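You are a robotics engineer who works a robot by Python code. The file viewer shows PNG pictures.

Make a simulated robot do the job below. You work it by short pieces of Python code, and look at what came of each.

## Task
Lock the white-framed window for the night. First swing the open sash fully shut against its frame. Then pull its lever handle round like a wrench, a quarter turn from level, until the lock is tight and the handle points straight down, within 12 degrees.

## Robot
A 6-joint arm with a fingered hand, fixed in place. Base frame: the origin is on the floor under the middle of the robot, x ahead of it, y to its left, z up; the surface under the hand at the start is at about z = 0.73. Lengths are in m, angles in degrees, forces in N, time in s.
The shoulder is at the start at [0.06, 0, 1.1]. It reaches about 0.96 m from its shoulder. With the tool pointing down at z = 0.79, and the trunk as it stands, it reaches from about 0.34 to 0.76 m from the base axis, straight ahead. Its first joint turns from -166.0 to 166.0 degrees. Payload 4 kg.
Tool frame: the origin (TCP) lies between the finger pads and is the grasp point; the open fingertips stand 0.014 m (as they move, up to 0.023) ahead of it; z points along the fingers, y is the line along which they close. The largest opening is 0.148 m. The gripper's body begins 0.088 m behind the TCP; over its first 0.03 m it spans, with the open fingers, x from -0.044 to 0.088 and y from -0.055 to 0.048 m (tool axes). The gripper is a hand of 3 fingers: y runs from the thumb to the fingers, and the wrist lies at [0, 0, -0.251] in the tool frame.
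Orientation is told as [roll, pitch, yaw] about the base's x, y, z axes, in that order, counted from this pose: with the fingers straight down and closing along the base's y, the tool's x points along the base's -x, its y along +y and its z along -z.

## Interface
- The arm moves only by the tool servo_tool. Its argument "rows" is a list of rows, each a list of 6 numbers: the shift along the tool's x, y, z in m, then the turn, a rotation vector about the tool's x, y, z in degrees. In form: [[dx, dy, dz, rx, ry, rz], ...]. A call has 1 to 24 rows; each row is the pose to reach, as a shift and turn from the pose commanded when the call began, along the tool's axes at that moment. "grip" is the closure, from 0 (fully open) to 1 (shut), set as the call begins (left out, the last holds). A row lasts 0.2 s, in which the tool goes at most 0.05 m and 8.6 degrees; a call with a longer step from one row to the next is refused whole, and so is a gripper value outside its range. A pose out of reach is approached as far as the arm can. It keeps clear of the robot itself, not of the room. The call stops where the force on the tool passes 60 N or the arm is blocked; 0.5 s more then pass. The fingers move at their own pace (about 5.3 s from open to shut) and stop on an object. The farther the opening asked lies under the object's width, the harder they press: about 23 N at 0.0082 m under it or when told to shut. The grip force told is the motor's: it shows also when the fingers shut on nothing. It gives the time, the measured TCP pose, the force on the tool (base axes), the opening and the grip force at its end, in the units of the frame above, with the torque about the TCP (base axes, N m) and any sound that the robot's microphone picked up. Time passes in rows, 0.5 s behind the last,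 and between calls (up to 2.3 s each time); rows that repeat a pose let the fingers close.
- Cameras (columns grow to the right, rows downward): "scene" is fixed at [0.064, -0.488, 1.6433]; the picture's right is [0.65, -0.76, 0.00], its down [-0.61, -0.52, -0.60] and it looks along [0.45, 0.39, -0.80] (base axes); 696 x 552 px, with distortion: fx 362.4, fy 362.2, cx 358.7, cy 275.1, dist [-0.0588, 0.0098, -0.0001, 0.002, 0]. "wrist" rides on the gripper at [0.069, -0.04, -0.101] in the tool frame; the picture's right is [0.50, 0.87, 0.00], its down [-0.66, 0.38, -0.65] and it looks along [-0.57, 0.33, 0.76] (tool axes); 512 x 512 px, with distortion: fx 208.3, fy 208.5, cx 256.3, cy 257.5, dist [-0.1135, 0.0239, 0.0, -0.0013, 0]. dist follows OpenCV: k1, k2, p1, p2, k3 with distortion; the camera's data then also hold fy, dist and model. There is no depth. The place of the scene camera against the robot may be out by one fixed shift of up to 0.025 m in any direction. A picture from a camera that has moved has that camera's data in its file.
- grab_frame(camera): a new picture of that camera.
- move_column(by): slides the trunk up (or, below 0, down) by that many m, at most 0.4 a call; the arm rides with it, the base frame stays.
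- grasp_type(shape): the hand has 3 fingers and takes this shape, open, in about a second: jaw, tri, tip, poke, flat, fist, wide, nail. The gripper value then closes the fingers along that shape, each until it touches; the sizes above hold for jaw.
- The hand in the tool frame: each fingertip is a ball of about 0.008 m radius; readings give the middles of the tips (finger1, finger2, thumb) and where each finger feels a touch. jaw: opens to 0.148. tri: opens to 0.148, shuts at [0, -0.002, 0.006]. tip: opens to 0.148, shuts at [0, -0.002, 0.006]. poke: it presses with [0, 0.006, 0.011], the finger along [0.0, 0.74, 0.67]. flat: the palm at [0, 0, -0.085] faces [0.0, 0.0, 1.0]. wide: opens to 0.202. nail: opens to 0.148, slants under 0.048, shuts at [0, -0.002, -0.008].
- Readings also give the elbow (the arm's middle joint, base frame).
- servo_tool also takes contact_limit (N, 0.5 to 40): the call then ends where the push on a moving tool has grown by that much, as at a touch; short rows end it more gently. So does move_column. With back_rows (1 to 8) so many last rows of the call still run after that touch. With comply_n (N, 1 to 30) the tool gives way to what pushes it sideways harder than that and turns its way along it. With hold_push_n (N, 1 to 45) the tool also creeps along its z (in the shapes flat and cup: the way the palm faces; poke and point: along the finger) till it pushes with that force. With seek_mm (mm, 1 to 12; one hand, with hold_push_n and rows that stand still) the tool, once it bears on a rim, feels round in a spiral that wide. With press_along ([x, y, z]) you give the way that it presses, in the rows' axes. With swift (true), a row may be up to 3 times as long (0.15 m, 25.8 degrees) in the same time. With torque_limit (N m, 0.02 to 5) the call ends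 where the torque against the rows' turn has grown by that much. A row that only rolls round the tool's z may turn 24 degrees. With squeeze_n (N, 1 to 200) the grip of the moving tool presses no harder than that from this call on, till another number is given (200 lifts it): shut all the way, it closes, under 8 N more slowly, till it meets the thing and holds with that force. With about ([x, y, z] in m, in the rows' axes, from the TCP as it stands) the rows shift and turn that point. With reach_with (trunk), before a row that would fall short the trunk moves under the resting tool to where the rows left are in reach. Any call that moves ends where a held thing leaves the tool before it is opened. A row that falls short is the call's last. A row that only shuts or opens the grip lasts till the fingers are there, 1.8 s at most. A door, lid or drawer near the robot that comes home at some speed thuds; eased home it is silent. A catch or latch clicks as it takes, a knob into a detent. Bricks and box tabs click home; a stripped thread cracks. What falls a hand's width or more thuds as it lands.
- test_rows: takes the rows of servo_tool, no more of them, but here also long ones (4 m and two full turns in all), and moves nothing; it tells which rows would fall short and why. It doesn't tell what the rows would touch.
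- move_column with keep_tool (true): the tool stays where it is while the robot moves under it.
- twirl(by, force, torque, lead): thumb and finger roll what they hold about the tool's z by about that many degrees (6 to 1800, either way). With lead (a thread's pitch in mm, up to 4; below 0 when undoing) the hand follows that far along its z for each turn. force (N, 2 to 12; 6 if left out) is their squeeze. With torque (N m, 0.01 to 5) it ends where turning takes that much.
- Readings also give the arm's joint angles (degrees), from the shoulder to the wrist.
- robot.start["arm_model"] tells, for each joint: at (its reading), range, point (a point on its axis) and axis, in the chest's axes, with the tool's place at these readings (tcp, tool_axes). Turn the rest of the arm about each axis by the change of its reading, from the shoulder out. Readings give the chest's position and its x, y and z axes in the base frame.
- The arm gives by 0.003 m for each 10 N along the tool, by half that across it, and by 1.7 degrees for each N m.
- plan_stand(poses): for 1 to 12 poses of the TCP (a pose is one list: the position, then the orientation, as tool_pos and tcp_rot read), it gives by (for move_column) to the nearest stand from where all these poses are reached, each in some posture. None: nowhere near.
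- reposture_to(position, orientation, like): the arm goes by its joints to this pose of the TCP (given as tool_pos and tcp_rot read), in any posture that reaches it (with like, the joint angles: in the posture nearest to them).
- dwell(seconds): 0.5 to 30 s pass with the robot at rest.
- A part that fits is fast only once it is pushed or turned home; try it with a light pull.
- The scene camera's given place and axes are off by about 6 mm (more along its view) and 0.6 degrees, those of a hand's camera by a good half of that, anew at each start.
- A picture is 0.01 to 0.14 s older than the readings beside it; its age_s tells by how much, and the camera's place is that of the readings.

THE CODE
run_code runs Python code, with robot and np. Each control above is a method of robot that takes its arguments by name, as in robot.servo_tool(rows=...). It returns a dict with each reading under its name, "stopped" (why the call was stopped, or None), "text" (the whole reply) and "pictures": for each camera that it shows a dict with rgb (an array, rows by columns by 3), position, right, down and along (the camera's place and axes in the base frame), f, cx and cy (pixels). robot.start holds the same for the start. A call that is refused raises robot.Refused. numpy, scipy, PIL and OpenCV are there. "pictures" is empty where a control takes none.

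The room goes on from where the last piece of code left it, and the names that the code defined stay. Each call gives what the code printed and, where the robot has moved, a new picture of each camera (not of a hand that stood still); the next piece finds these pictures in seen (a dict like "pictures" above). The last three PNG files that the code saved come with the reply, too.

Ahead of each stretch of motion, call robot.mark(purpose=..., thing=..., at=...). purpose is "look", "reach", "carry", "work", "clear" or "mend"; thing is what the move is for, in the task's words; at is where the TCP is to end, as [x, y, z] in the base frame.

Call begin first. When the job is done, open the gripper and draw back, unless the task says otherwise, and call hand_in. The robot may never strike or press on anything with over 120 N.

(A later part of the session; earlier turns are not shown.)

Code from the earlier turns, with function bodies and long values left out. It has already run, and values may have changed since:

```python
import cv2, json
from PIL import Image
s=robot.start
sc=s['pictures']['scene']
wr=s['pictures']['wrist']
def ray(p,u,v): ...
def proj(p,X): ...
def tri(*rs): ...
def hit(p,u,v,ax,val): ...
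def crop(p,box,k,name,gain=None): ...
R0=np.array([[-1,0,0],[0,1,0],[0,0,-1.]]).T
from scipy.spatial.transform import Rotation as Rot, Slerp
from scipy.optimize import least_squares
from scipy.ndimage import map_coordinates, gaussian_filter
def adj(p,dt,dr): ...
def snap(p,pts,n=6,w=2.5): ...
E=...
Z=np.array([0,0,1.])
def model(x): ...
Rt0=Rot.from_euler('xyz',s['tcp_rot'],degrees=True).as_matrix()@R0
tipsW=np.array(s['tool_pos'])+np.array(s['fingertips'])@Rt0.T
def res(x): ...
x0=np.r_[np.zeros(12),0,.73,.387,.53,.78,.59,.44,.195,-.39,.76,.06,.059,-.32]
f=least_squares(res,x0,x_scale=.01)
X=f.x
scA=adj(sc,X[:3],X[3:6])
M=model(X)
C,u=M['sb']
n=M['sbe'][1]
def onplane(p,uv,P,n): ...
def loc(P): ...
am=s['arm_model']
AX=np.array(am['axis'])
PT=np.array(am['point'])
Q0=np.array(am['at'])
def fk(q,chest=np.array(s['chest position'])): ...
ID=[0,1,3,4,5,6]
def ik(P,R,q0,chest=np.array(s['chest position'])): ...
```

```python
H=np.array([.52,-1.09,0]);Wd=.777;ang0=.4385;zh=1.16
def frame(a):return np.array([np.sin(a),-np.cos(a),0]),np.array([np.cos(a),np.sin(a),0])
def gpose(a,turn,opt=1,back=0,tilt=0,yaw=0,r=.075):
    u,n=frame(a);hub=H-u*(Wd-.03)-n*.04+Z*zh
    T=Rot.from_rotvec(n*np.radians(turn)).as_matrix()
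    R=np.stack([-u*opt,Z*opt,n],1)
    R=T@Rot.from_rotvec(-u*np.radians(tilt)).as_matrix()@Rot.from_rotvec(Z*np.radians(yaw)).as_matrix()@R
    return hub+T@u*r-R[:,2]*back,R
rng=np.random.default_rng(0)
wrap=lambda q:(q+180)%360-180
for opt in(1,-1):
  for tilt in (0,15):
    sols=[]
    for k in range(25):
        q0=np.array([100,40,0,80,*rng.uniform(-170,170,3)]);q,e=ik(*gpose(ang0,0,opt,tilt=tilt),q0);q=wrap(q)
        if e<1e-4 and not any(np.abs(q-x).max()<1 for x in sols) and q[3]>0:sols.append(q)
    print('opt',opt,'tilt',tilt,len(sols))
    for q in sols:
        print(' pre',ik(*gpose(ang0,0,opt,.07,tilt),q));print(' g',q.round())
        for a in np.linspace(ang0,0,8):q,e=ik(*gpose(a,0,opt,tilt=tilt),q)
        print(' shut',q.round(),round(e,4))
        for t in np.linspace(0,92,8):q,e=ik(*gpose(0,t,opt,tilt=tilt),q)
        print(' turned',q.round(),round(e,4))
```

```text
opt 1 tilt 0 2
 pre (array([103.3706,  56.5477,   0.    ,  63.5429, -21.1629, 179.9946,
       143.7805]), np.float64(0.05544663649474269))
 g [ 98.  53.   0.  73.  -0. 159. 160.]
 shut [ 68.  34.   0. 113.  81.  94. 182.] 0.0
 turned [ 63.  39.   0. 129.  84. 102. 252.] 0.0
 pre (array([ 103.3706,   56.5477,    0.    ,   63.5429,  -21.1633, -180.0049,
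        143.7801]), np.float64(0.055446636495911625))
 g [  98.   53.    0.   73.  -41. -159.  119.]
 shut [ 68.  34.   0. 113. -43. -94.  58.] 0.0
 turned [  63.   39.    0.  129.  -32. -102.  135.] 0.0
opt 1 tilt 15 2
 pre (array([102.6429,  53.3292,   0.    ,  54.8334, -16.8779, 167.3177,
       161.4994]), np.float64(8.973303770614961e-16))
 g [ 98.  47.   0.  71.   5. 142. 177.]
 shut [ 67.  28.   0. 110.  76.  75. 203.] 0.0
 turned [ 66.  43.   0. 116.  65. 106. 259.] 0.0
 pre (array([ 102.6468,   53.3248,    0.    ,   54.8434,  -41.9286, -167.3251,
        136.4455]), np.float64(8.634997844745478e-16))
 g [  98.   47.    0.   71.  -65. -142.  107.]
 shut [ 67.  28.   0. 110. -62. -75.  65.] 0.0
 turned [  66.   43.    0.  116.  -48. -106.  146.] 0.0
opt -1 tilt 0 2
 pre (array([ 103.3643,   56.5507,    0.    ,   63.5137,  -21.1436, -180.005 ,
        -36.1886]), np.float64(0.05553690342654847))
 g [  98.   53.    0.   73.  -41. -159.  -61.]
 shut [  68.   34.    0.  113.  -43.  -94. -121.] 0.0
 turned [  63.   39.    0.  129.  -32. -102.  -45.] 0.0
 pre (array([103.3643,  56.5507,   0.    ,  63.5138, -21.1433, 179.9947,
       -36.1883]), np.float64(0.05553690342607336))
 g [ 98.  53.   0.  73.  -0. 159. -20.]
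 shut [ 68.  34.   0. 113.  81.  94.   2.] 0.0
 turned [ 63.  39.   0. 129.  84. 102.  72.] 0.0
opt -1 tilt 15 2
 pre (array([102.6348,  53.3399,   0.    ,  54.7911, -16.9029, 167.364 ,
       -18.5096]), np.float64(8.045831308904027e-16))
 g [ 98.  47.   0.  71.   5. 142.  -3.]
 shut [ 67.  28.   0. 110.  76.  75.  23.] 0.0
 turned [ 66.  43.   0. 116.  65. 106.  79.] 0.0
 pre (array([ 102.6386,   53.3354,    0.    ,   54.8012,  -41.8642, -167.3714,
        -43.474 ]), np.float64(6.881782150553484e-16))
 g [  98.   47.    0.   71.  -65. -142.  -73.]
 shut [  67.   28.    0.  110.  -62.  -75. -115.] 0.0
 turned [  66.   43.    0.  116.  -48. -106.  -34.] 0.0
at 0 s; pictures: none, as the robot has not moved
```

```python
ch0=np.array(s['chest position'])
for dz in(0,-.1,.05):
  for tilt in(15,22,30):
    for yaw in(0,-8,-15):
        ch=ch0+Z*dz
        q,e=ik(*gpose(ang0,0,1,0,tilt,yaw,.085),[98,47,0,71,5,142,-183],ch)
        qp,ep=ik(*gpose(ang0,0,1,.07,tilt,yaw,.085),q,ch);qg=q.copy()
        for a in np.linspace(ang0,0,5):q,e=ik(*gpose(a,0,1,0,tilt,yaw,.085),q,ch)
        qs=q.copy()
        for t in np.linspace(0,92,5):q,e=ik(*gpose(0,t,1,0,tilt,yaw,.085),q,ch)
        print(dz,tilt,yaw,qp[ID].round(),qg[ID].round(),qs[ID].round(),q[ID].round())
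```

```text
0 15 0 [ 102.   55.   51.  -18.  170. -199.] [  97.   49.   68.    5.  142. -182.] [  67.   29.  108.   75.   75. -156.] [  66.   44.  116.   65.  106. -102.]
0 15 -8 [ 104.   48.   66.    5.  143. -182.] [  99.   44.   78.   17.  129. -177.] [  65.   25.  114.   88.   68. -161.] [ 66.  40. 116.  66.  95. -92.]
0 15 -15 [ 106.   43.   77.   16.  131. -178.] [ 100.   40.   86.   26.  119. -174.] [  63.   23.  119.  101.   62. -167.] [ 65.  36. 115.  66.  87. -84.]
0 22 0 [ 101.   52.   50.  -14.  160. -189.] [  96.   46.   68.    5.  136. -177.] [  66.   27.  105.   69.   68. -145.] [  66.   47.  109.   56.  110. -100.]
0 22 -8 [ 103.   45.   66.    5.  138. -177.] [  98.   41.   77.   16.  123. -172.] [  64.   23.  112.   82.   59. -150.] [ 66.  43. 109.  57. 100. -90.]
0 22 -15 [ 105.   39.   77.   16.  125. -174.] [  99.   37.   85.   25.  113. -170.] [  62.   21.  117.   96.   52. -156.] [ 66.  39. 109.  57.  92. -82.]
0 30 0 [ 100.   49.   50.  -13.  153. -181.] [  95.   43.   67.    3.  130. -171.] [  65.   25.  101.   60.   62. -132.] [ 66.  50. 101.  47. 115. -98.]
0 30 -8 [ 102.   41.   65.    4.  132. -172.] [  97.   38.   77.   15.  117. -167.] [  62.   21.  108.   72.   51. -135.] [ 66.  46. 101.  47. 106. -89.]
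0 30 -15 [ 104.   36.   76.   14.  120. -169.] [  98.   34.   85.   23.  107. -166.] [  60.   19.  113.   85.   43. -141.] [ 65.  43. 101.  47.  99. -82.]
-0.1 15 0 [ 102.   48.   49.  -22.  180. -198.] [  97.   44.   58.   -3.  159. -182.] [  67.   21.  100.   67.   74. -138.] [ 66.  32. 115.  65. 103. -87.]
-0.1 15 -8 [ 104.   45.   54.   -3.  160. -181.] [  99.   39.   69.   13.  140. -170.] [  65.   17.  106.   78.   64. -140.] [ 66.  28. 113.  64.  94. -77.]
-0.1 15 -15 [ 106.   38.   67.   12.  142. -172.] [ 100.   34.   77.   23.  128. -166.] [  63.   14.  111.   89.   55. -144.] [ 65.  26. 111.  61.  87. -68.]
-0.1 22 0 [ 101.   47.   44.  -27.  180. -196.] [  96.   43.   55.   -4.  154. -177.] [  66.   20.   96.   59.   71. -127.] [ 66.  35. 108.  57. 109. -87.]
-0.1 22 -8 [ 103.   43.   51.   -4.  157. -177.] [  98.   37.   67.   11.  136. -167.] [  64.   16.  102.   68.   59. -128.] [ 66.  32. 107.  55. 101. -77.]
-0.1 22 -15 [ 105.   36.   65.   11.  139. -168.] [  99.   32.   75.   21.  124. -163.] [  62.   13.  107.   79.   48. -131.] [ 66.  29. 105.  53.  94. -69.]
-0.1 30 0 [ 100.   46.   39.  -32.  180. -194.] [  95.   41.   53.   -7.  150. -172.] [  65.   20.   90.   47.   69. -115.] [ 66.  39. 100.  47. 117. -87.]
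-0.1 30 -8 [ 102.   41.   47.   -7.  154. -173.] [  97.   35.   64.    8.  131. -163.] [  62.   15.   97.   55.   56. -114.] [ 66.  36.  99.  46. 109. -78.]
-0.1 30 -15 [ 104.   34.   62.    8.  135. -164.] [  98.   30.   74.   18.  119. -159.] [  60.   12.  102.   62.   44. -114.] [ 65.  33.  97.  43. 103. -71.]
0.05 15 0 [ 102.   58.   55.   -9.  157. -193.] [  97.   52.   71.    7.  136. -183.] [  67.   34.  110.   78.   76. -165.] [  66.   51.  115.   65.  107. -108.]
0.05 15 -8 [ 104.   51.   70.    8.  137. -184.] [  99.   48.   80.   19.  124. -179.] [  65.   31.  117.   91.   71. -170.] [ 66.  47. 115.  67.  96. -99.]
0.05 15 -15 [ 106.   46.   80.   18.  126. -181.] [ 100.   44.   88.   28.  115. -178.] [  63.   29.  122.  104.   67. -177.] [ 65.  43. 115.  68.  87. -91.]
0.05 22 0 [ 101.   54.   56.   -6.  149. -185.] [  96.   49.   71.    8.  130. -178.] [  66.   31.  108.   74.   68. -154.] [  67.   53.  108.   56.  110. -105.]
0.05 22 -8 [ 103.   47.   70.    8.  131. -178.] [  98.   45.   81.   19.  118. -175.] [  64.   28.  115.   88.   61. -161.] [ 66.  49. 109.  58.  99. -96.]
0.05 22 -15 [ 105.   42.   81.   18.  120. -177.] [  99.   41.   88.   27.  109. -174.] [  62.   26.  120.  102.   56. -168.] [ 66.  45. 109.  58.  91. -88.]
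0.05 30 0 [ 100.   50.   57.   -6.  141. -178.] [  95.   46.   72.    7.  123. -172.] [  65.   29.  105.   66.   61. -141.] [  66.   56.  100.   47.  115. -102.]
0.05 30 -8 [ 102.   43.   71.    8.  124. -173.] [  97.   41.   81.   17.  111. -169.] [  62.   26.  112.   80.   51. -147.] [ 66.  52. 101.  48. 105. -94.]
0.05 30 -15 [ 104.   38.   81.   17.  113. -172.] [  98.   38.   89.   26.  102. -169.] [  60.   23.  117.   96.   45. -155.] [ 65.  48. 101.  48.  97. -87.]
at 0 s; pictures: none, as the robot has not moved
```

```python
from scipy.optimize import minimize
u0,n0=frame(ang0);C0=H-u0*Wd
def sashdist(P,a=ang0):
    u,n=frame(a);C=H-u*Wd;d=P-C;x=d@u;y=d@n
    return np.hypot(np.maximum(0,np.maximum(-x,x-Wd)),np.maximum(0,np.maximum(-y,y-.085)))
def segdist(P,a,b):
    t=np.clip((P-a)@(b-a)/((b-a)@(b-a)),0,1);return np.linalg.norm(P-a-t[:,None]*(b-a),axis=1)
HS=np.array([[.06,.035,.006,.012],[-.06,.035,.006,.012],[0,-.07,.006,.012],[.06,.035,-.04,.016],[-.06,.035,-.04,.016],[0,-.07,-.04,.016],[0,0,-.11,.06],[.069,-.04,-.105,.03],[0,0,-.18,.05],[0,0,-.251,.085]])
def clear(q):
    p,R,pts=fk(q);P=np.vstack([p+HS[:,:3]@R.T,pts[4],(pts[4]+pts[5])/2,pts[3]]);r=np.r_[HS[:,3],.07,.07,.09]
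    hub=C0+.03*u0-.04*n0+Z*zh
    return (sashdist(P)-r).min(),(segdist(P,hub,hub+.125*u0)-r-.01).min(),(np.linalg.norm(P-scA['position'],axis=1)-r-.05).min()
Ppre,Rpre=gpose(ang0,0,1,.10,33,-16,.085)
qpre,e=ik(Ppre,Rpre,[103,38,0,72,10,125,-167]);print(qpre,e);qpre[6]=max(qpre[6],-165)
def bez(c,t):
    return (1-t)**3*c[0]+3*t*(1-t)**2*c[1]+3*t*t*(1-t)*c[2]+t**3*c[3]
def ctrl(v):
    a=Q0+(qpre-Q0)/3;b=Q0+(qpre-Q0)*2/3;a[[0,1,3,4,5]]+=v[:5];b[[0,1,3,4,5]]+=v[5:];return [Q0,a,b,qpre]
def cost(v):
    qs=np.array([bez(ctrl(v),t) for t in np.linspace(0,1,21)]);cl=np.array([clear(q) for q in qs]);ps=np.array([fk(q)[0] for q in qs])
    return np.r_[np.radians(np.diff(qs,axis=0)).ravel()*.4,np.diff(ps,axis=0).ravel(),30*np.maximum(0,np.array([.05,.035,.06])-cl).ravel()]
o=least_squares(cost,np.array([10,-35,15,-10,0,20,-30,15,-10,0.]),max_nfev=25);cc=ctrl(o.x)
for t in np.linspace(0,1,13):
    q=bez(cc,t);print(q[ID].round(),fk(q)[0],np.round(clear(q),3))
def pose(r):return np.array(r['tool_pos']),Rot.from_euler('xyz',r['tcp_rot'],degrees=True).as_matrix()@R0
def torows(poses,cur):
    P,R=cur;return [list(np.r_[R.T@(p-P),np.degrees(Rot.from_matrix(R.T@r).as_rotvec())]) for p,r in poses]
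def steps(poses,cur):
    L=[cur]+list(poses);return np.array([[np.linalg.norm(b[0]-a[0]),np.degrees(Rot.from_matrix(a[1].T@b[1]).magnitude())] for a,b in zip(L[:-1],L[1:])])
def ease(N,a=.2,b=.25):
    t=(np.arange(N)+.5)/N;v=np.minimum(1,np.minimum(t/a,(1-t)/b));return np.cumsum(v)/v.sum()
ts=np.linspace(0,1,201);fine=[fk(bez(cc,t))[:2] for t in ts];st=steps(fine[1:],fine[0]);L=np.r_[0,np.cumsum(np.hypot(st[:,0]/.05,st[:,1]/8.6))]
cur=pose(s);path=[fk(bez(cc,t))[:2] for t in np.interp(ease(24)*L[-1],L,ts)]
print(steps(path,cur).max(0));rows=torows(path,cur)
print(robot.test_rows(rows=rows)['text'])
```

```text
[ 105.8794   34.3703    0.       73.3798   10.9286  121.8881 -169.045 ] 6.714663120456071e-16
[  30.    3.   78.  -42.  123. -163.] [ 0.3723 -0.1831  1.3244] [0.102 0.292 0.3  ]
[  42.   -2.   77.  -37.  126. -163.] [ 0.3249 -0.1987  1.3626] [0.057 0.269 0.22 ]
[  52.   -7.   79.  -35.  126. -163.] [ 0.2796 -0.2155  1.3817] [0.052 0.251 0.173]
[  62.  -10.   81.  -33.  124. -163.] [ 0.2358 -0.2344  1.3842] [0.064 0.233 0.146]
[  70.  -12.   85.  -32.  120. -163.] [ 0.1929 -0.255   1.3743] [0.07  0.216 0.129]
[  77.  -13.   89.  -32.  115. -164.] [ 0.1519 -0.2759  1.3558] [0.065 0.202 0.113]
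[  83.  -12.   92.  -31.  109. -164.] [ 0.115  -0.2965  1.3317] [0.058 0.189 0.096]
[  88.   -9.   95.  -30.  105. -164.] [ 0.0854 -0.3171  1.3036] [0.05  0.151 0.08 ]
[  92.   -4.   96.  -27.  102. -164.] [ 0.0662 -0.3391  1.273 ] [0.051 0.115 0.068]
[  96.    2.   95.  -22.  101. -164.] [ 0.0601 -0.3652  1.2421] [0.055 0.082 0.067]
[ 100.   11.   91.  -14.  104. -165.] [ 0.0695 -0.3996  1.2152] [0.064 0.055 0.088]
[ 103.   21.   84.   -3.  110. -165.] [ 0.0929 -0.4485  1.2008] [0.076 0.057 0.137]
[ 106.   34.   73.   11.  122. -165.] [ 0.118  -0.5169  1.2124] [0.069 0.062 0.175]
[0.0459 7.7963]
every row is in reach
fingertips at the last pose, as now bent (base frame): [[0.132, -0.44, 1.238], [0.155, -0.58, 1.251], [0.081, -0.529, 1.14]]
at 0 s; pictures: scene, wrist
```

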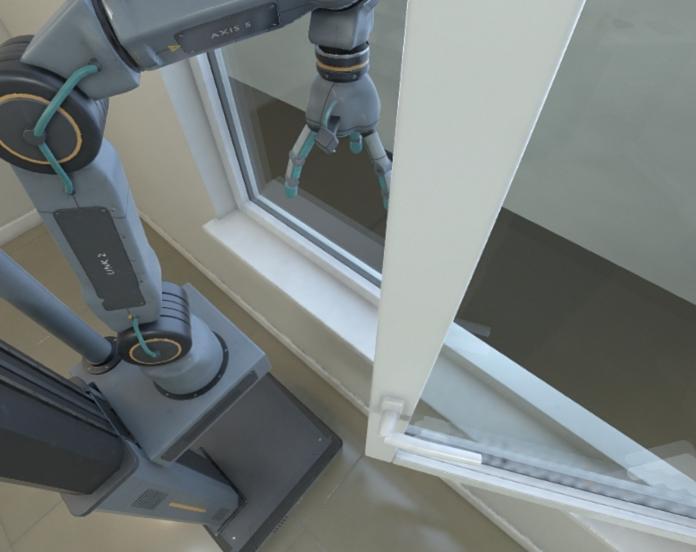

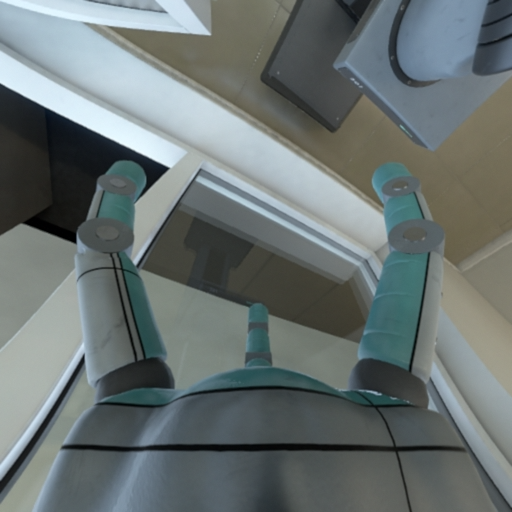

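```python
robot.mark(purpose="reach",thing="lever handle of the open sash",at=[float(v) for v in path[-1][0]])
r1=robot.servo_tool(rows=rows,grip=0.42);cmd=path[-1]
print(r1['text'])
w1=r1['pictures']['wrist'];s1=r1['pictures']['scene']
crop(w1,(0,0,512,512),2,'a.png')
```

```text
clock: 5.8
tool_pos: [0.1178, -0.5181, 1.2112]
tcp_rot: [58.4, -5.1, -80.7]
contact_force: [-0.2, -0.2, -0.7]
wrist_torque: [0.03, 0.0, 0.0]
gripper_width: 0.0857
grasp_force: 0.1
shape: jaw
fingertips: [[0.0444, 0.0253, 0.0058], [-0.0442, 0.0248, 0.0055], [-0.0005, -0.0509, 0.0063]]
joint angles: [105.9, 34.3, 0.0, 73.5, 11.1, 121.7, -164.7]
elbow: [-0.0091, -0.2418, 1.401]
joints allow a turn about the tool's z of: [330.0, 0.0]
trunk travel left (down, up): [-0.531, 0.059]
chest position: [-0.0022, -0.0008, 1.099]
chest axes: [[1.0, 0.0, 0.0008], [0.0, 1.0, 0.0007], [-0.0008, -0.0007, 1.0]]
Traceback (most recent call last):
  File "code8", line 4, in <module>
    w1=r1['pictures']['wrist'];s1=r1['pictures']['scene']
       ~~~~~~~~~~~~~~^^^^^^^^^
KeyError: 'wrist'
at 6 s; pictures: scene, wrist
```

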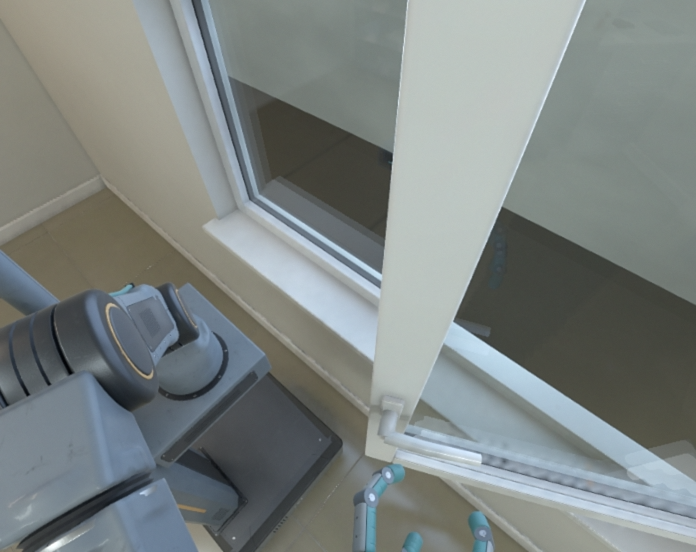

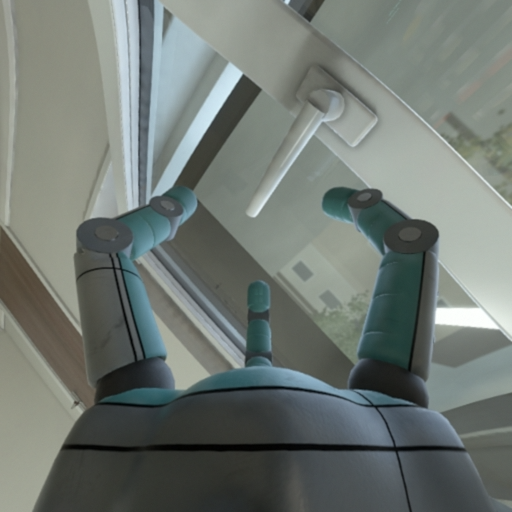

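```python
w1=seen['wrist'];s1=seen['scene']
crop(w1,(230,40,400,230),6,'a.png',(60,220))
crop(w1,(0,0,300,420),3,'b.png',(20,220))
crop(s1,(340,380,520,552),6,'c.png')
P1,R1=pose(r1);tips1=P1+np.array(r1['fingertips'])@R1.T
print(proj(scA,tips1),proj(w1,tips1),{k:v for k,v in w1.items() if k!='rgb'})
```

```text
[[396.2537 475.2067]
 [476.4449 524.768 ]
 [414.9784 541.9322]] [[333.7252 206.5857]
 [256.5729 293.2717]
 [181.1427 207.4676]] {'position': array([-0.0007, -0.4657,  1.2243]), 'right': array([0.3598, 0.6277, 0.6904]), 'down': array([-0.2564, -0.6449,  0.72  ]), 'along': array([ 0.8971, -0.436 , -0.0711]), 'f': 208.3, 'cx': 256.3, 'cy': 257.5, 'fy': 208.5, 'dist': array([-0.1135,  0.0239,  0.    , -0.0013,  0.    ]), 'model': 'radial', 'age_s': 0.043}
at 6 s; pictures: a.png, b.png, c.png
```

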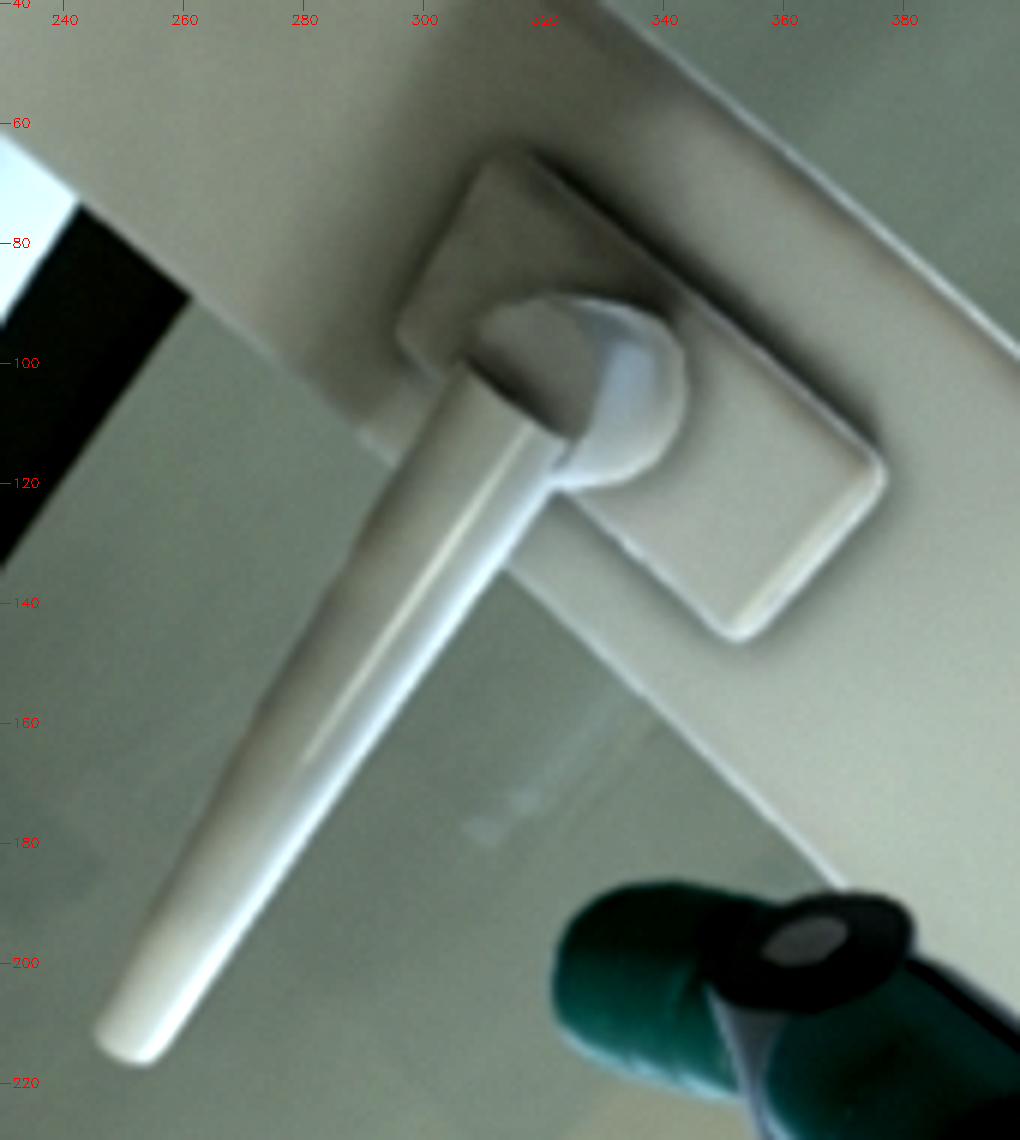

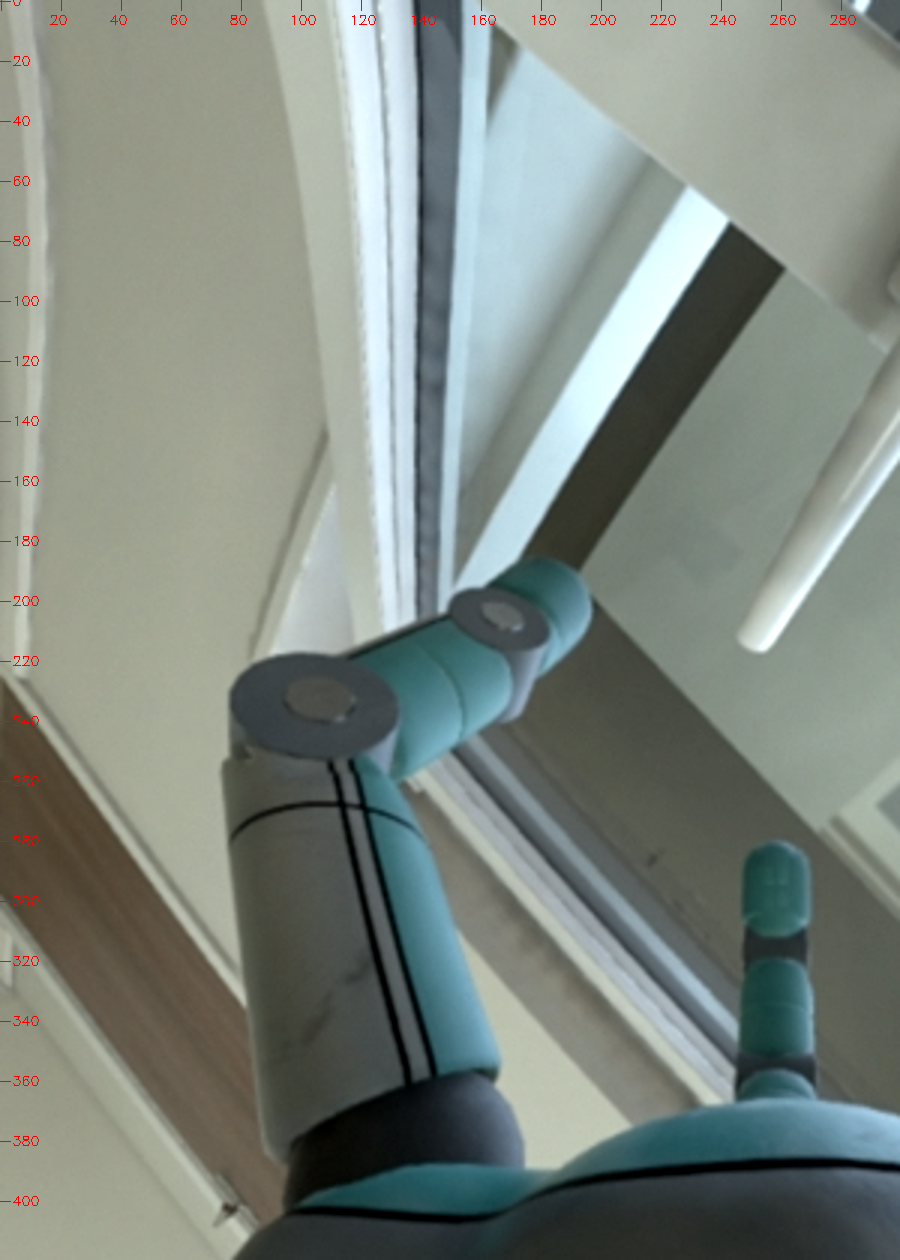

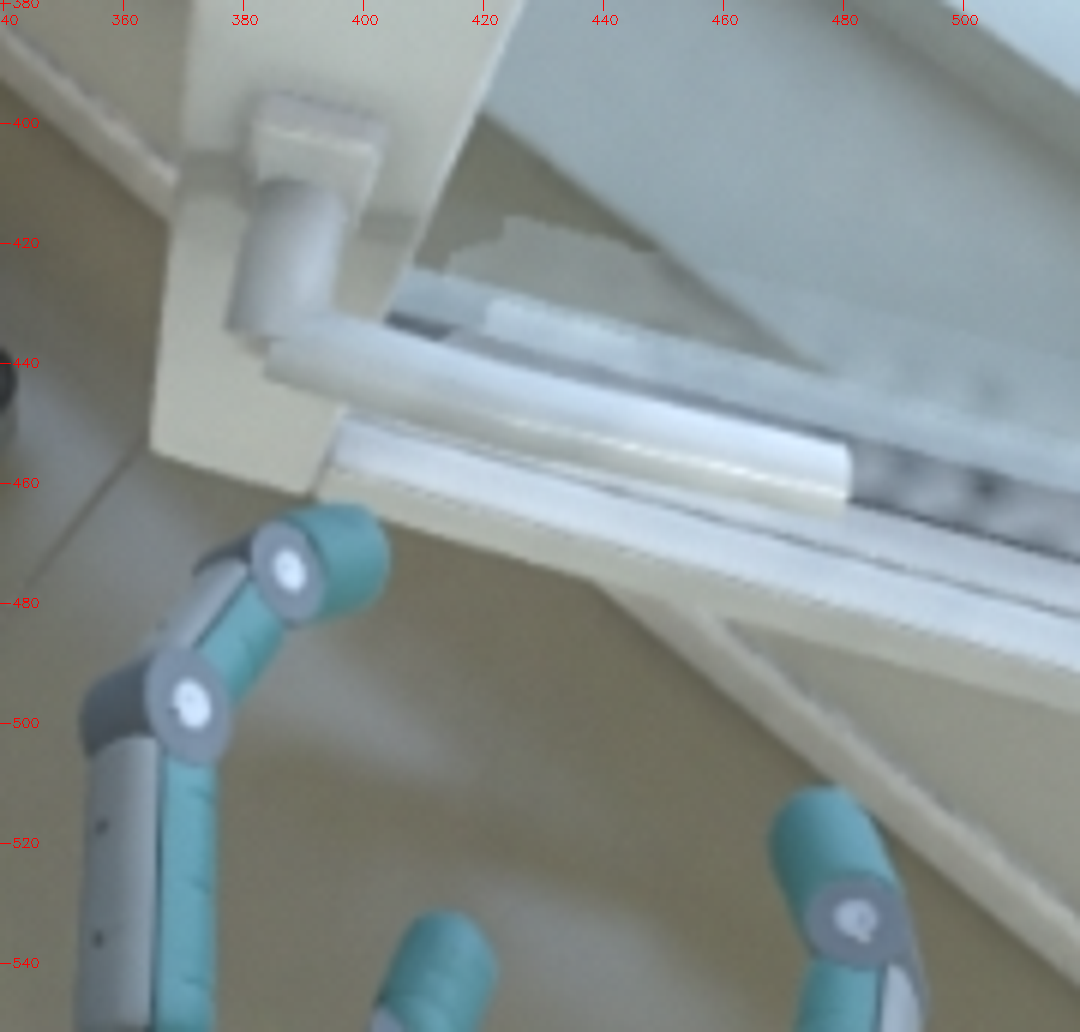

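```python
E2=[e for e in E if e[1] not in('sbe',)]+[
 ('v','se',snap(w1,[(284,3),(400,100),(508,205)],5)),('v','si',snap(w1,[(165,9),(261,89)],5)),('v','si',snap(w1,[(317,137),(366,185)],3)),('v','si',snap(w1,[(445,265),(508,338)],3)),
 ('v','sb',snap(w1,[(88,5),(108,138)],5)),('v','ftop',snap(w1,[(227,64),(153,190)],5)),('v','fout',snap(w1,[(241,76),(175,184)],5)),
 ('v','sh',snap(w1,[(141,267),(160,290)],2)),('v','sh',snap(w1,[(165,296),(230,366)],4))]
def model2(x):
    M=model(x);C,u=M['sb'];n=M['sbe'][1];th=x[22];lip,W,hz,hu,so,Ll,hs=x[25:32]
    M['sbo']=(C+n*th+Z*x[32],u);M['seo']=(C+n*th+u*lip,Z);M['sh']=(C+u*W,Z)
    B=np.array([C[0],C[1],hz])+u*hu
    return M,B-n*hs,B-n*so+u*Ll+Z*x[33]
def cams(x):
    return {'s':adj(sc,x[:3],x[3:6]),'w':adj(wr,Rt0@x[6:9],Rt0@x[9:12]),'v':adj(w1,R1@x[6:9],R1@x[9:12])}
def res2(x):
    c=cams(x);M,hub,tip=model2(x);r=[]
    for cam,l,P in E2:
        a,d=M[l];p=c[cam];nn=np.cross(np.array(a)-p['position'],d);nn/=np.linalg.norm(nn)
        r+=[ray(p,*q)[1]@nn*p['f']/.8 for q in P]
    r+=list(((proj(c['s'],tipsW)-[(290.2,191.3),(355.1,147.3),(390,202.5)])/[[1],[1],[1.5]]).ravel())
    r+=list((proj(c['s'],tips1)-[(396,472),(476,519.5),(414,539.5)]).ravel()/1.3)
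    r+=list((proj(c['v'],tips1)-[(337.5,202.5),(258.5,292),(181,202)]).ravel()/1.5)
    r+=list((proj(c['w'],tipsW)-[(390,180),(258.5,313.5),(127,179)]).ravel()/1.5)
    r+=list((proj(c['s'],[hub,tip])-[(385,436.3),(480.5,459.7)]).ravel())+list((proj(c['v'],[hub,tip])-[(317,101.5),(251,212.3)]).ravel())
    r+=list(np.array(tri(ray(c['s'],248.5,200.3),ray(c['w'],366.7,258.3))[1])/.004)
    r+=list(x[:3]/.013)+list(x[3:6]/.008)+list(x[6:9]/.003)+list(x[9:12]/.005)+[(x[13]-.73)/.004,x[12]/.02,x[32]/.01]
    return np.array(r)
f2=least_squares(res2,np.r_[X[:19],.19,-.386,.77,.08,.06,X[24],.012,.777,1.16,.03,.04,.12,.04,0,0],x_scale=.01);X2=f2.x
sd=np.sqrt(np.diag(np.linalg.pinv(f2.jac.T@f2.jac)))
print(X2[:12],f2.cost,len(f2.fun))
for k,v,e in zip('yaw,zs,xs,xf,zt,xo,ang,cx,cy,zb,th,sw,ym,lip,W,hz,hu,so,Ll,hs,dzb,dztip'.split(','),X2[12:],sd[12:]):print(k,round(v,4),round(e,4))
c=cams(X2);M,hub,tip=model2(X2);C,u=M['sb'];n=M['sbe'][1];print('hub',hub,'tip',tip,'hinge edge',M['sh'][0])
print('lever line',[loc(hit(c['s'],*q,2,hub[2])) for q in[(400,433),(398,446.5),(430,440.5),(427,454),(455,447),(452,460),(481,453.5),(479,465.5)]])
print('lever wrist',[loc(onplane(c['v'],q,tip,n)) for q in[(285,137),(302,150),(264,177),(278,185),(246,210),(256.5,215)]])
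```

```text
[-0.0093  0.011   0.0128 -0.002  -0.0071 -0.0043 -0.0032 -0.0002  0.0002
  0.0003 -0.002  -0.002 ] 10.881760529464074 172
yaw 0.0006 0.0025
zs 0.7295 0.0033
xs 0.3914 0.0016
xf 0.5364 0.0023
zt 0.7795 0.0033
xo 0.6094 0.0026
ang 0.4375 0.0037
cx 0.1876 0.0021
cy -0.3876 0.0011
zb 0.7789 0.0071
th 0.0805 0.0038
sw 0.0603 0.0009
ym -0.3231 0.0014
lip 0.0115 0.0035
W 0.764 0.0162
hz 1.1662 0.0011
hu 0.0294 0.0007
so 0.0386 0.0024
Ll 0.1217 0.0014
hs 0.0414 0.0024
dzb -0.0 0.01
dztip 0.0019 0.0016
hub [ 0.1626 -0.4317  1.1662] tip [ 0.2166 -0.5408  1.1682] hinge edge [ 0.5113 -1.0796  0.7789]
lever line [array([ 0.0484, -0.0326,  1.1662]), array([ 0.0492, -0.0493,  1.1662]), array([ 0.0871, -0.0317,  1.1662]), array([ 0.086 , -0.0486,  1.1662]), array([ 0.119 , -0.0313,  1.1662]), array([ 0.1172, -0.0476,  1.1662]), array([ 0.1517, -0.0308,  1.1662]), array([ 0.1504, -0.0454,  1.1662])]
lever wrist [array([ 0.0643, -0.0386,  1.1583]), array([ 0.0627, -0.0386,  1.1764]), array([ 0.1063, -0.0386,  1.1604]), array([ 0.1018, -0.0386,  1.1763]), array([ 0.1539, -0.0386,  1.1617]), array([ 0.1478, -0.0386,  1.1752])]
at 6 s; pictures: none, as the robot has not moved
```

```python
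ang0=X2[18];hub0=np.array([C[0],C[1],X2[27]])+u*.030-n*.040
tilt,yaw,rg=29,-11,.085
Rg=Rot.from_rotvec(-u*np.radians(tilt)).as_matrix()@Rot.from_rotvec(Z*np.radians(yaw)).as_matrix()@np.stack([-u,Z,n],1)
LV=np.array([0,-.0053,.0055])
Pg=hub0+u*rg+Z*.0015-Rg@LV
print(Pg,ik(Pg,Rg,r1['joint angles']))
def line(a,b,fs):
    sl=Slerp([0,1],Rot.from_matrix([a[1],b[1]]));return [(a[0]+(b[0]-a[0])*f,sl(min(f,1)).as_matrix()) for f in fs]
cur=pose(r1);path=line(cur,(Pg,Rg),ease(8,.25,.5));rows=torows(path,cur)
t=robot.test_rows(rows=rows)['text'];print(t)
if t.startswith('every row'):
    robot.mark(purpose="reach",thing="lever handle of the open sash",at=[float(v) for v in Pg])
    r2=robot.servo_tool(rows=rows,grip=0.62);print(r2['text'])
```

```text
[ 0.1977 -0.5086  1.175 ] (array([  97.8554,   36.4277,    0.    ,   78.8802,   17.311 ,  115.5742,
       -166.3094]), np.float64(1.0599187693265953e-15))
every row is in reach
fingertips at the last pose, as now bent (base frame): [[0.202, -0.459, 1.191], [0.225, -0.543, 1.199], [0.18, -0.517, 1.129]]
clock: 7.8
tool_pos: [0.1972, -0.5054, 1.1763]
tcp_rot: [61.3, -5.1, -74.5]
contact_force: [-0.1, 0.6, -0.7]
wrist_torque: [-0.01, 0.02, -0.02]
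gripper_width: 0.0558
grasp_force: 0.1
shape: jaw
fingertips: [[0.0308, 0.0179, 0.006], [-0.0303, 0.0184, 0.0058], [-0.0006, -0.0353, 0.0055]]
joint angles: [97.8, 35.9, 0.0, 79.2, 17.0, 115.7, -166.1]
elbow: [0.0253, -0.2578, 1.3952]
joints allow a turn about the tool's z of: [330.0, 0.0]
trunk travel left (down, up): [-0.531, 0.059]
chest position: [-0.002, -0.0008, 1.099]
chest axes: [[1.0, 0.0, 0.0006], [0.0, 1.0, 0.0007], [-0.0006, -0.0007, 1.0]]
at 8 s; pictures: scene, wrist
```

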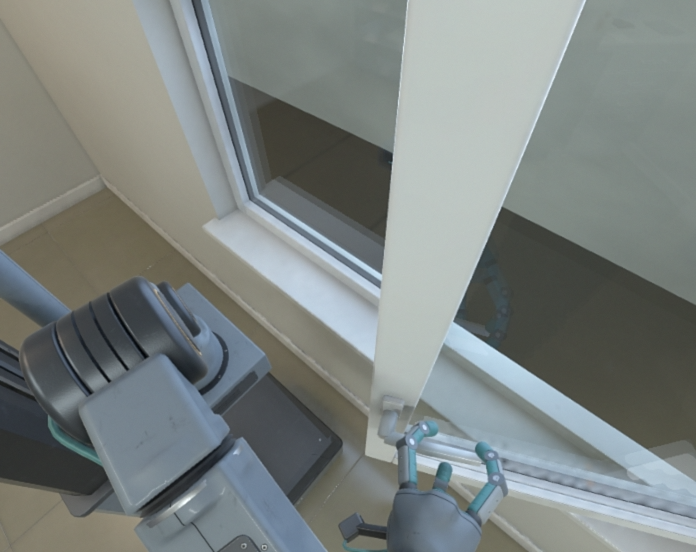

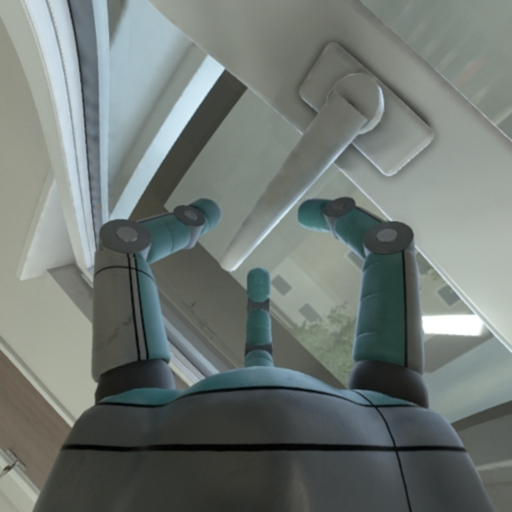

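```python
w2=seen['wrist'];s2=seen['scene'];P2,R2=pose(r2)
def wcam(w):
    A=np.stack([w['right'],w['down'],w['along']],1);A1=np.stack([w1['right'],w1['down'],w1['along']],1)
    R=A@A1.T@R1;P=w['position']-R@(R1.T@(w1['position']-P1))
    return adj(w,R@X2[6:9],R@X2[9:12]),P,R
c2,Pw,Rw=wcam(w2);print(Pw,P2)
print('pred',proj(c2,[hub,tip,M['sh'][0]]))
print('lever in tool',[Rw.T@(hub0+u*r+Z*.0015-Pw) for r in(.065,.085,.105,.122)])
crop(w2,(200,30,450,290),4,'a.png',(60,220));crop(w2,(0,180,240,420),5,'b.png',(20,220));crop(s2,(360,380,540,520),6,'c.png')
```

```text
[ 0.1986 -0.5064  1.1776] [ 0.1972 -0.5054  1.1763]
pred [[349.931   97.5021]
 [226.567  263.6315]
 [ 77.5236 266.8762]]
lever in tool [array([ 0.0179, -0.0084,  0.0018]), array([-0.0017, -0.0084,  0.0055]), array([-0.0213, -0.0084,  0.0093]), array([-0.038 , -0.0084,  0.0125])]
at 8 s; pictures: a.png, b.png, c.png
```

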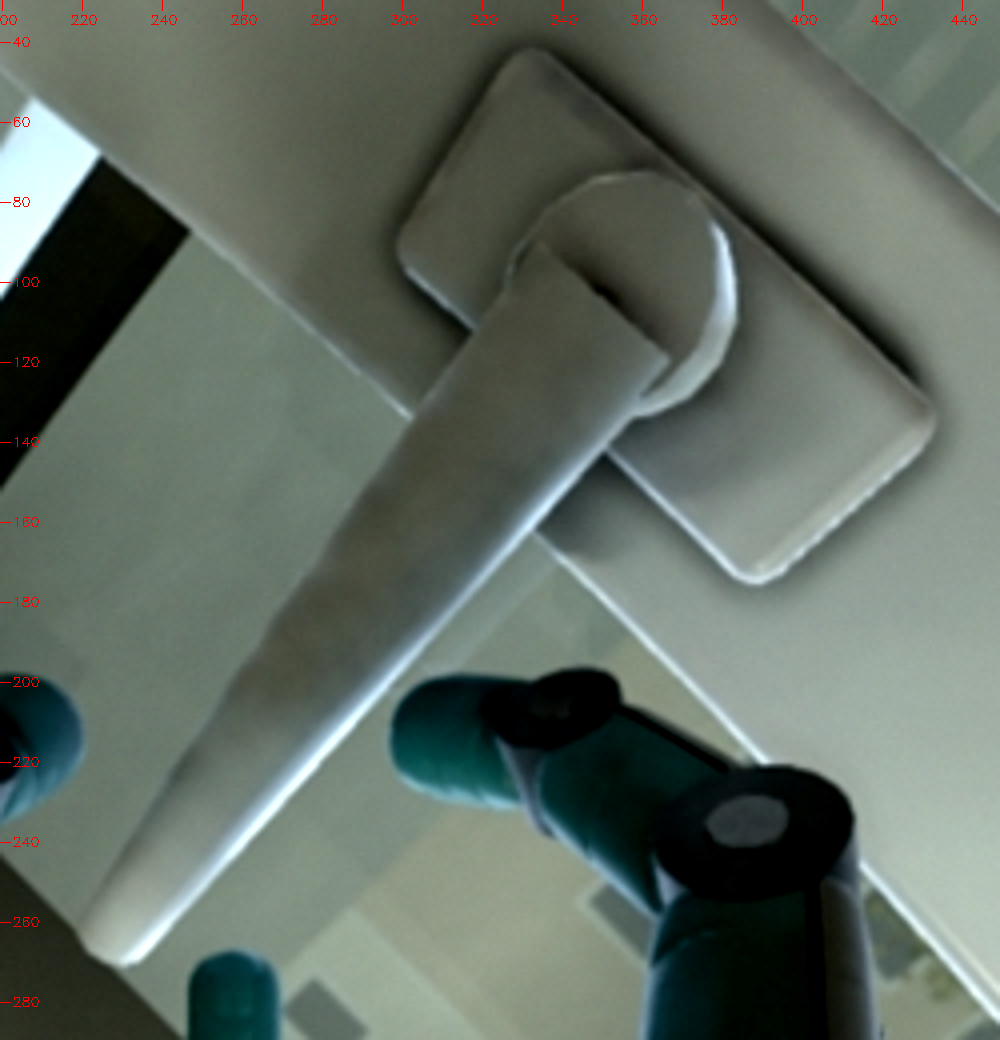

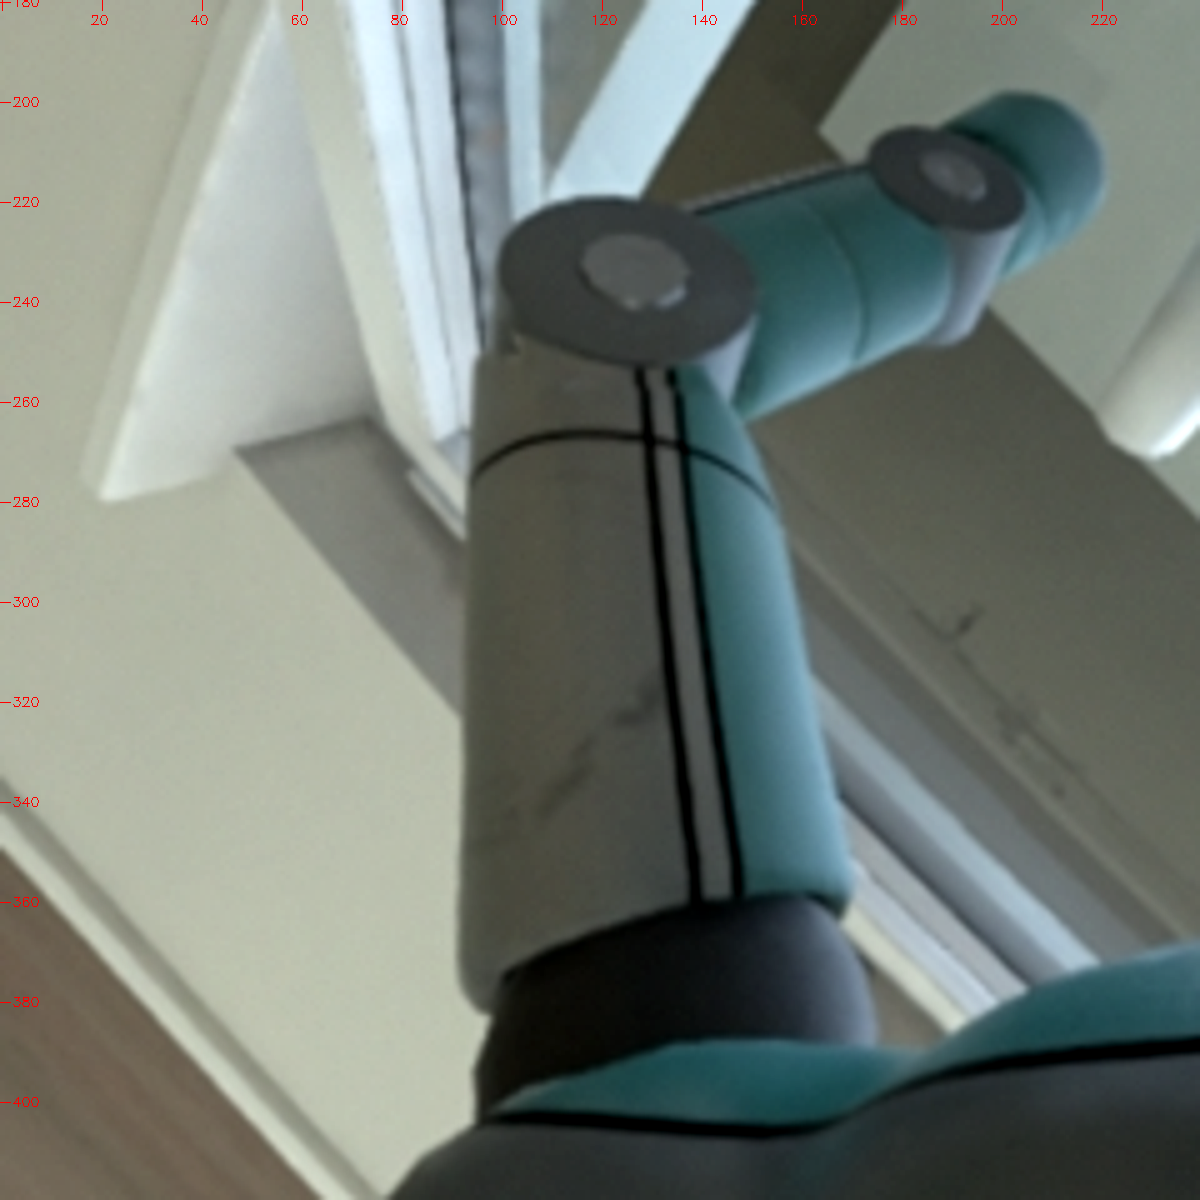

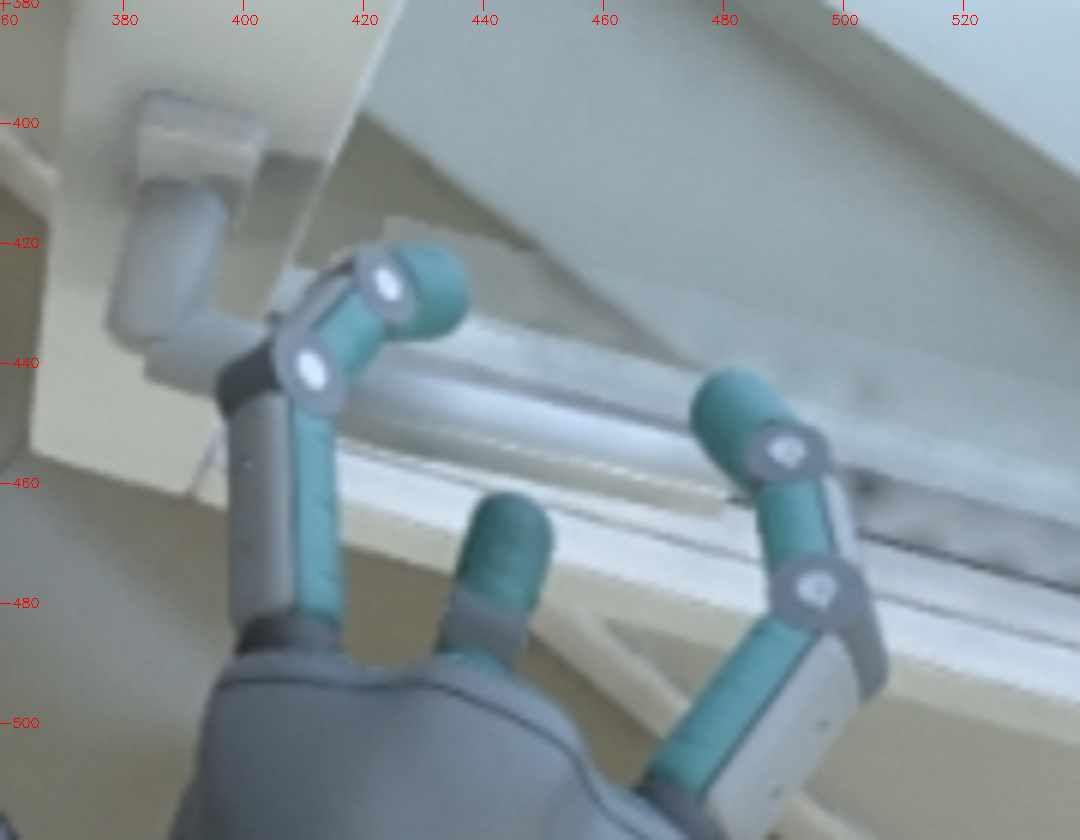

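```python
print('reveal',hit(c2,47,269,2,.73),'sill end',hit(c2,20.5,279.5,2,.73),hit(c2,73,263.5,2,.73))
for xx in(.51,.52,.53):print(xx,hit(c2,82.5,275,0,xx),hit(c2,91,284.5,0,xx),hit(c['v'],138.5,262.5,0,xx))
robot.mark(purpose="reach",thing="lever handle of the open sash",at=[float(v) for v in Pw+Rw@[0,-.002,0]])
r3=robot.servo_tool(rows=[[0,-.001,0,0,0,0],[0,-.002,0,0,0,0]]+[[0,-.002,0,0,0,0]]*4,grip=1.0);print(r3['text'])
```

```text
reveal [ 0.4567 -1.1213  0.73  ] sill end [ 0.3933 -1.1421  0.73  ] [ 0.5394 -1.1256  0.73  ]
0.51 [ 0.51   -1.085   0.8104] [ 0.51   -1.0837  0.8542] [ 0.51   -1.0851  0.8829]
0.52 [ 0.52   -1.0992  0.8018] [ 0.52   -1.0978  0.8466] [ 0.52   -1.0972  0.8762]
0.53 [ 0.53   -1.1133  0.7932] [ 0.53   -1.1119  0.839 ] [ 0.53   -1.1093  0.8695]
clock: 10.6
tool_pos: [0.1984, -0.5063, 1.1744]
tcp_rot: [61.2, -5.3, -74.4]
contact_force: [1.5, -3.8, 1.9]
mean force: [0.52, -0.64, 0.54]
wrist_torque: [-0.05, -0.03, 0.01]
gripper_width: 0.0213
grasp_force: 22.8
shape: jaw
fingertips: [[0.0062, 0.007, 0.0034], [-0.0062, 0.0072, 0.0006], [0.0, -0.019, 0.005]]
touch: [[0.0052, 0.0034, 0.0011], [-0.0047, 0.0033, 0.0031], [-0.0002, -0.0151, 0.0053]]
joint angles: [97.9, 35.9, 0.0, 79.5, 17.2, 115.4, -166.4]
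elbow: [0.0238, -0.2577, 1.3964]
joints allow a turn about the tool's z of: [330.0, 0.0]
trunk travel left (down, up): [-0.531, 0.059]
chest position: [-0.0018, -0.0012, 1.0991]
chest axes: [[1.0, 0.0, 0.0004], [0.0, 1.0, 0.001], [-0.0004, -0.001, 1.0]]
at 11 s; pictures: scene, wrist
```

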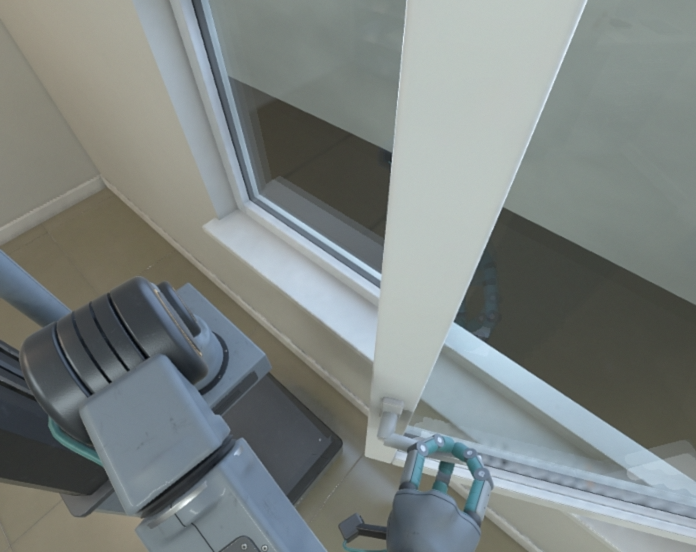

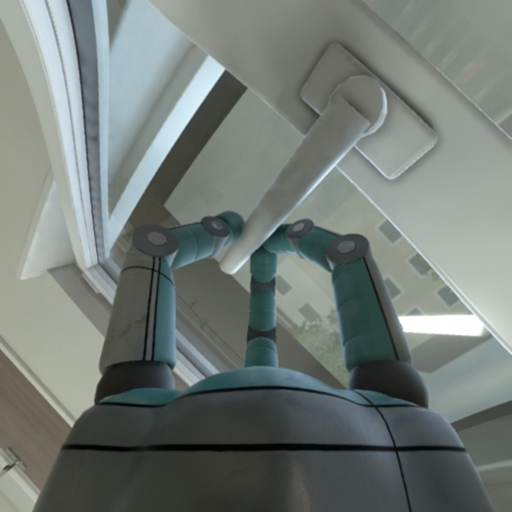

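```python
w3=seen['wrist'];c3,P3,R3=wcam(w3)
H=np.array([.513,-1.089,0])
def swing(cur,deg):
    T=Rot.from_rotvec(-Z*np.radians(deg)).as_matrix();return H+T@(cur[0]-H),T@cur[1]
cur=(P3,R3);path=[swing(cur,22.6*f) for f in ease(17,.3,.35)];rows=torows(path,cur)
t=robot.test_rows(rows=rows)['text'];print(P3,path[-1][0],t)
if t.startswith('every row'):
    robot.mark(purpose="work",thing="open sash, swung shut by its handle",at=[float(v) for v in swing(cur,25.07)[0]])
    r4=robot.servo_tool(rows=rows);cmd=path[-1];print(r4['text'])
```

```text
[ 0.2005 -0.5053  1.1748] [ 0.4488 -0.43    1.1748] every row is in reach
fingertips at the last pose, as now bent (base frame): [[0.452, -0.427, 1.178], [0.449, -0.439, 1.18], [0.44, -0.434, 1.155]]
clock: 14.5
tool_pos: [0.4446, -0.4304, 1.1761]
tcp_rot: [61.3, -4.9, -97.4]
contact_force: [-0.6, 6.1, 3.8]
wrist_torque: [0.05, 0.01, -0.03]
gripper_width: 0.0222
grasp_force: 22.7
shape: jaw
fingertips: [[0.0076, 0.0058, 0.0034], [-0.0063, 0.0058, 0.001], [-0.0004, -0.0202, 0.0051]]
touch: [[0.0068, 0.0022, 0.0016], [-0.0053, 0.0008, 0.0028], [0.0004, -0.016, 0.0042]]
joint angles: [66.8, 18.4, 0.0, 110.0, 69.2, 55.6, -137.7]
elbow: [0.124, -0.1433, 1.4613]
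joints allow a turn about the tool's z of: [310.0, -30.0]
trunk travel left (down, up): [-0.531, 0.059]
chest position: [0.0006, 0.0002, 1.0999]
chest axes: [[1.0, 0.0, 0.0004], [0.0, 1.0, -0.0005], [-0.0004, 0.0005, 1.0]]
at 14 s; pictures: scene, wrist
```

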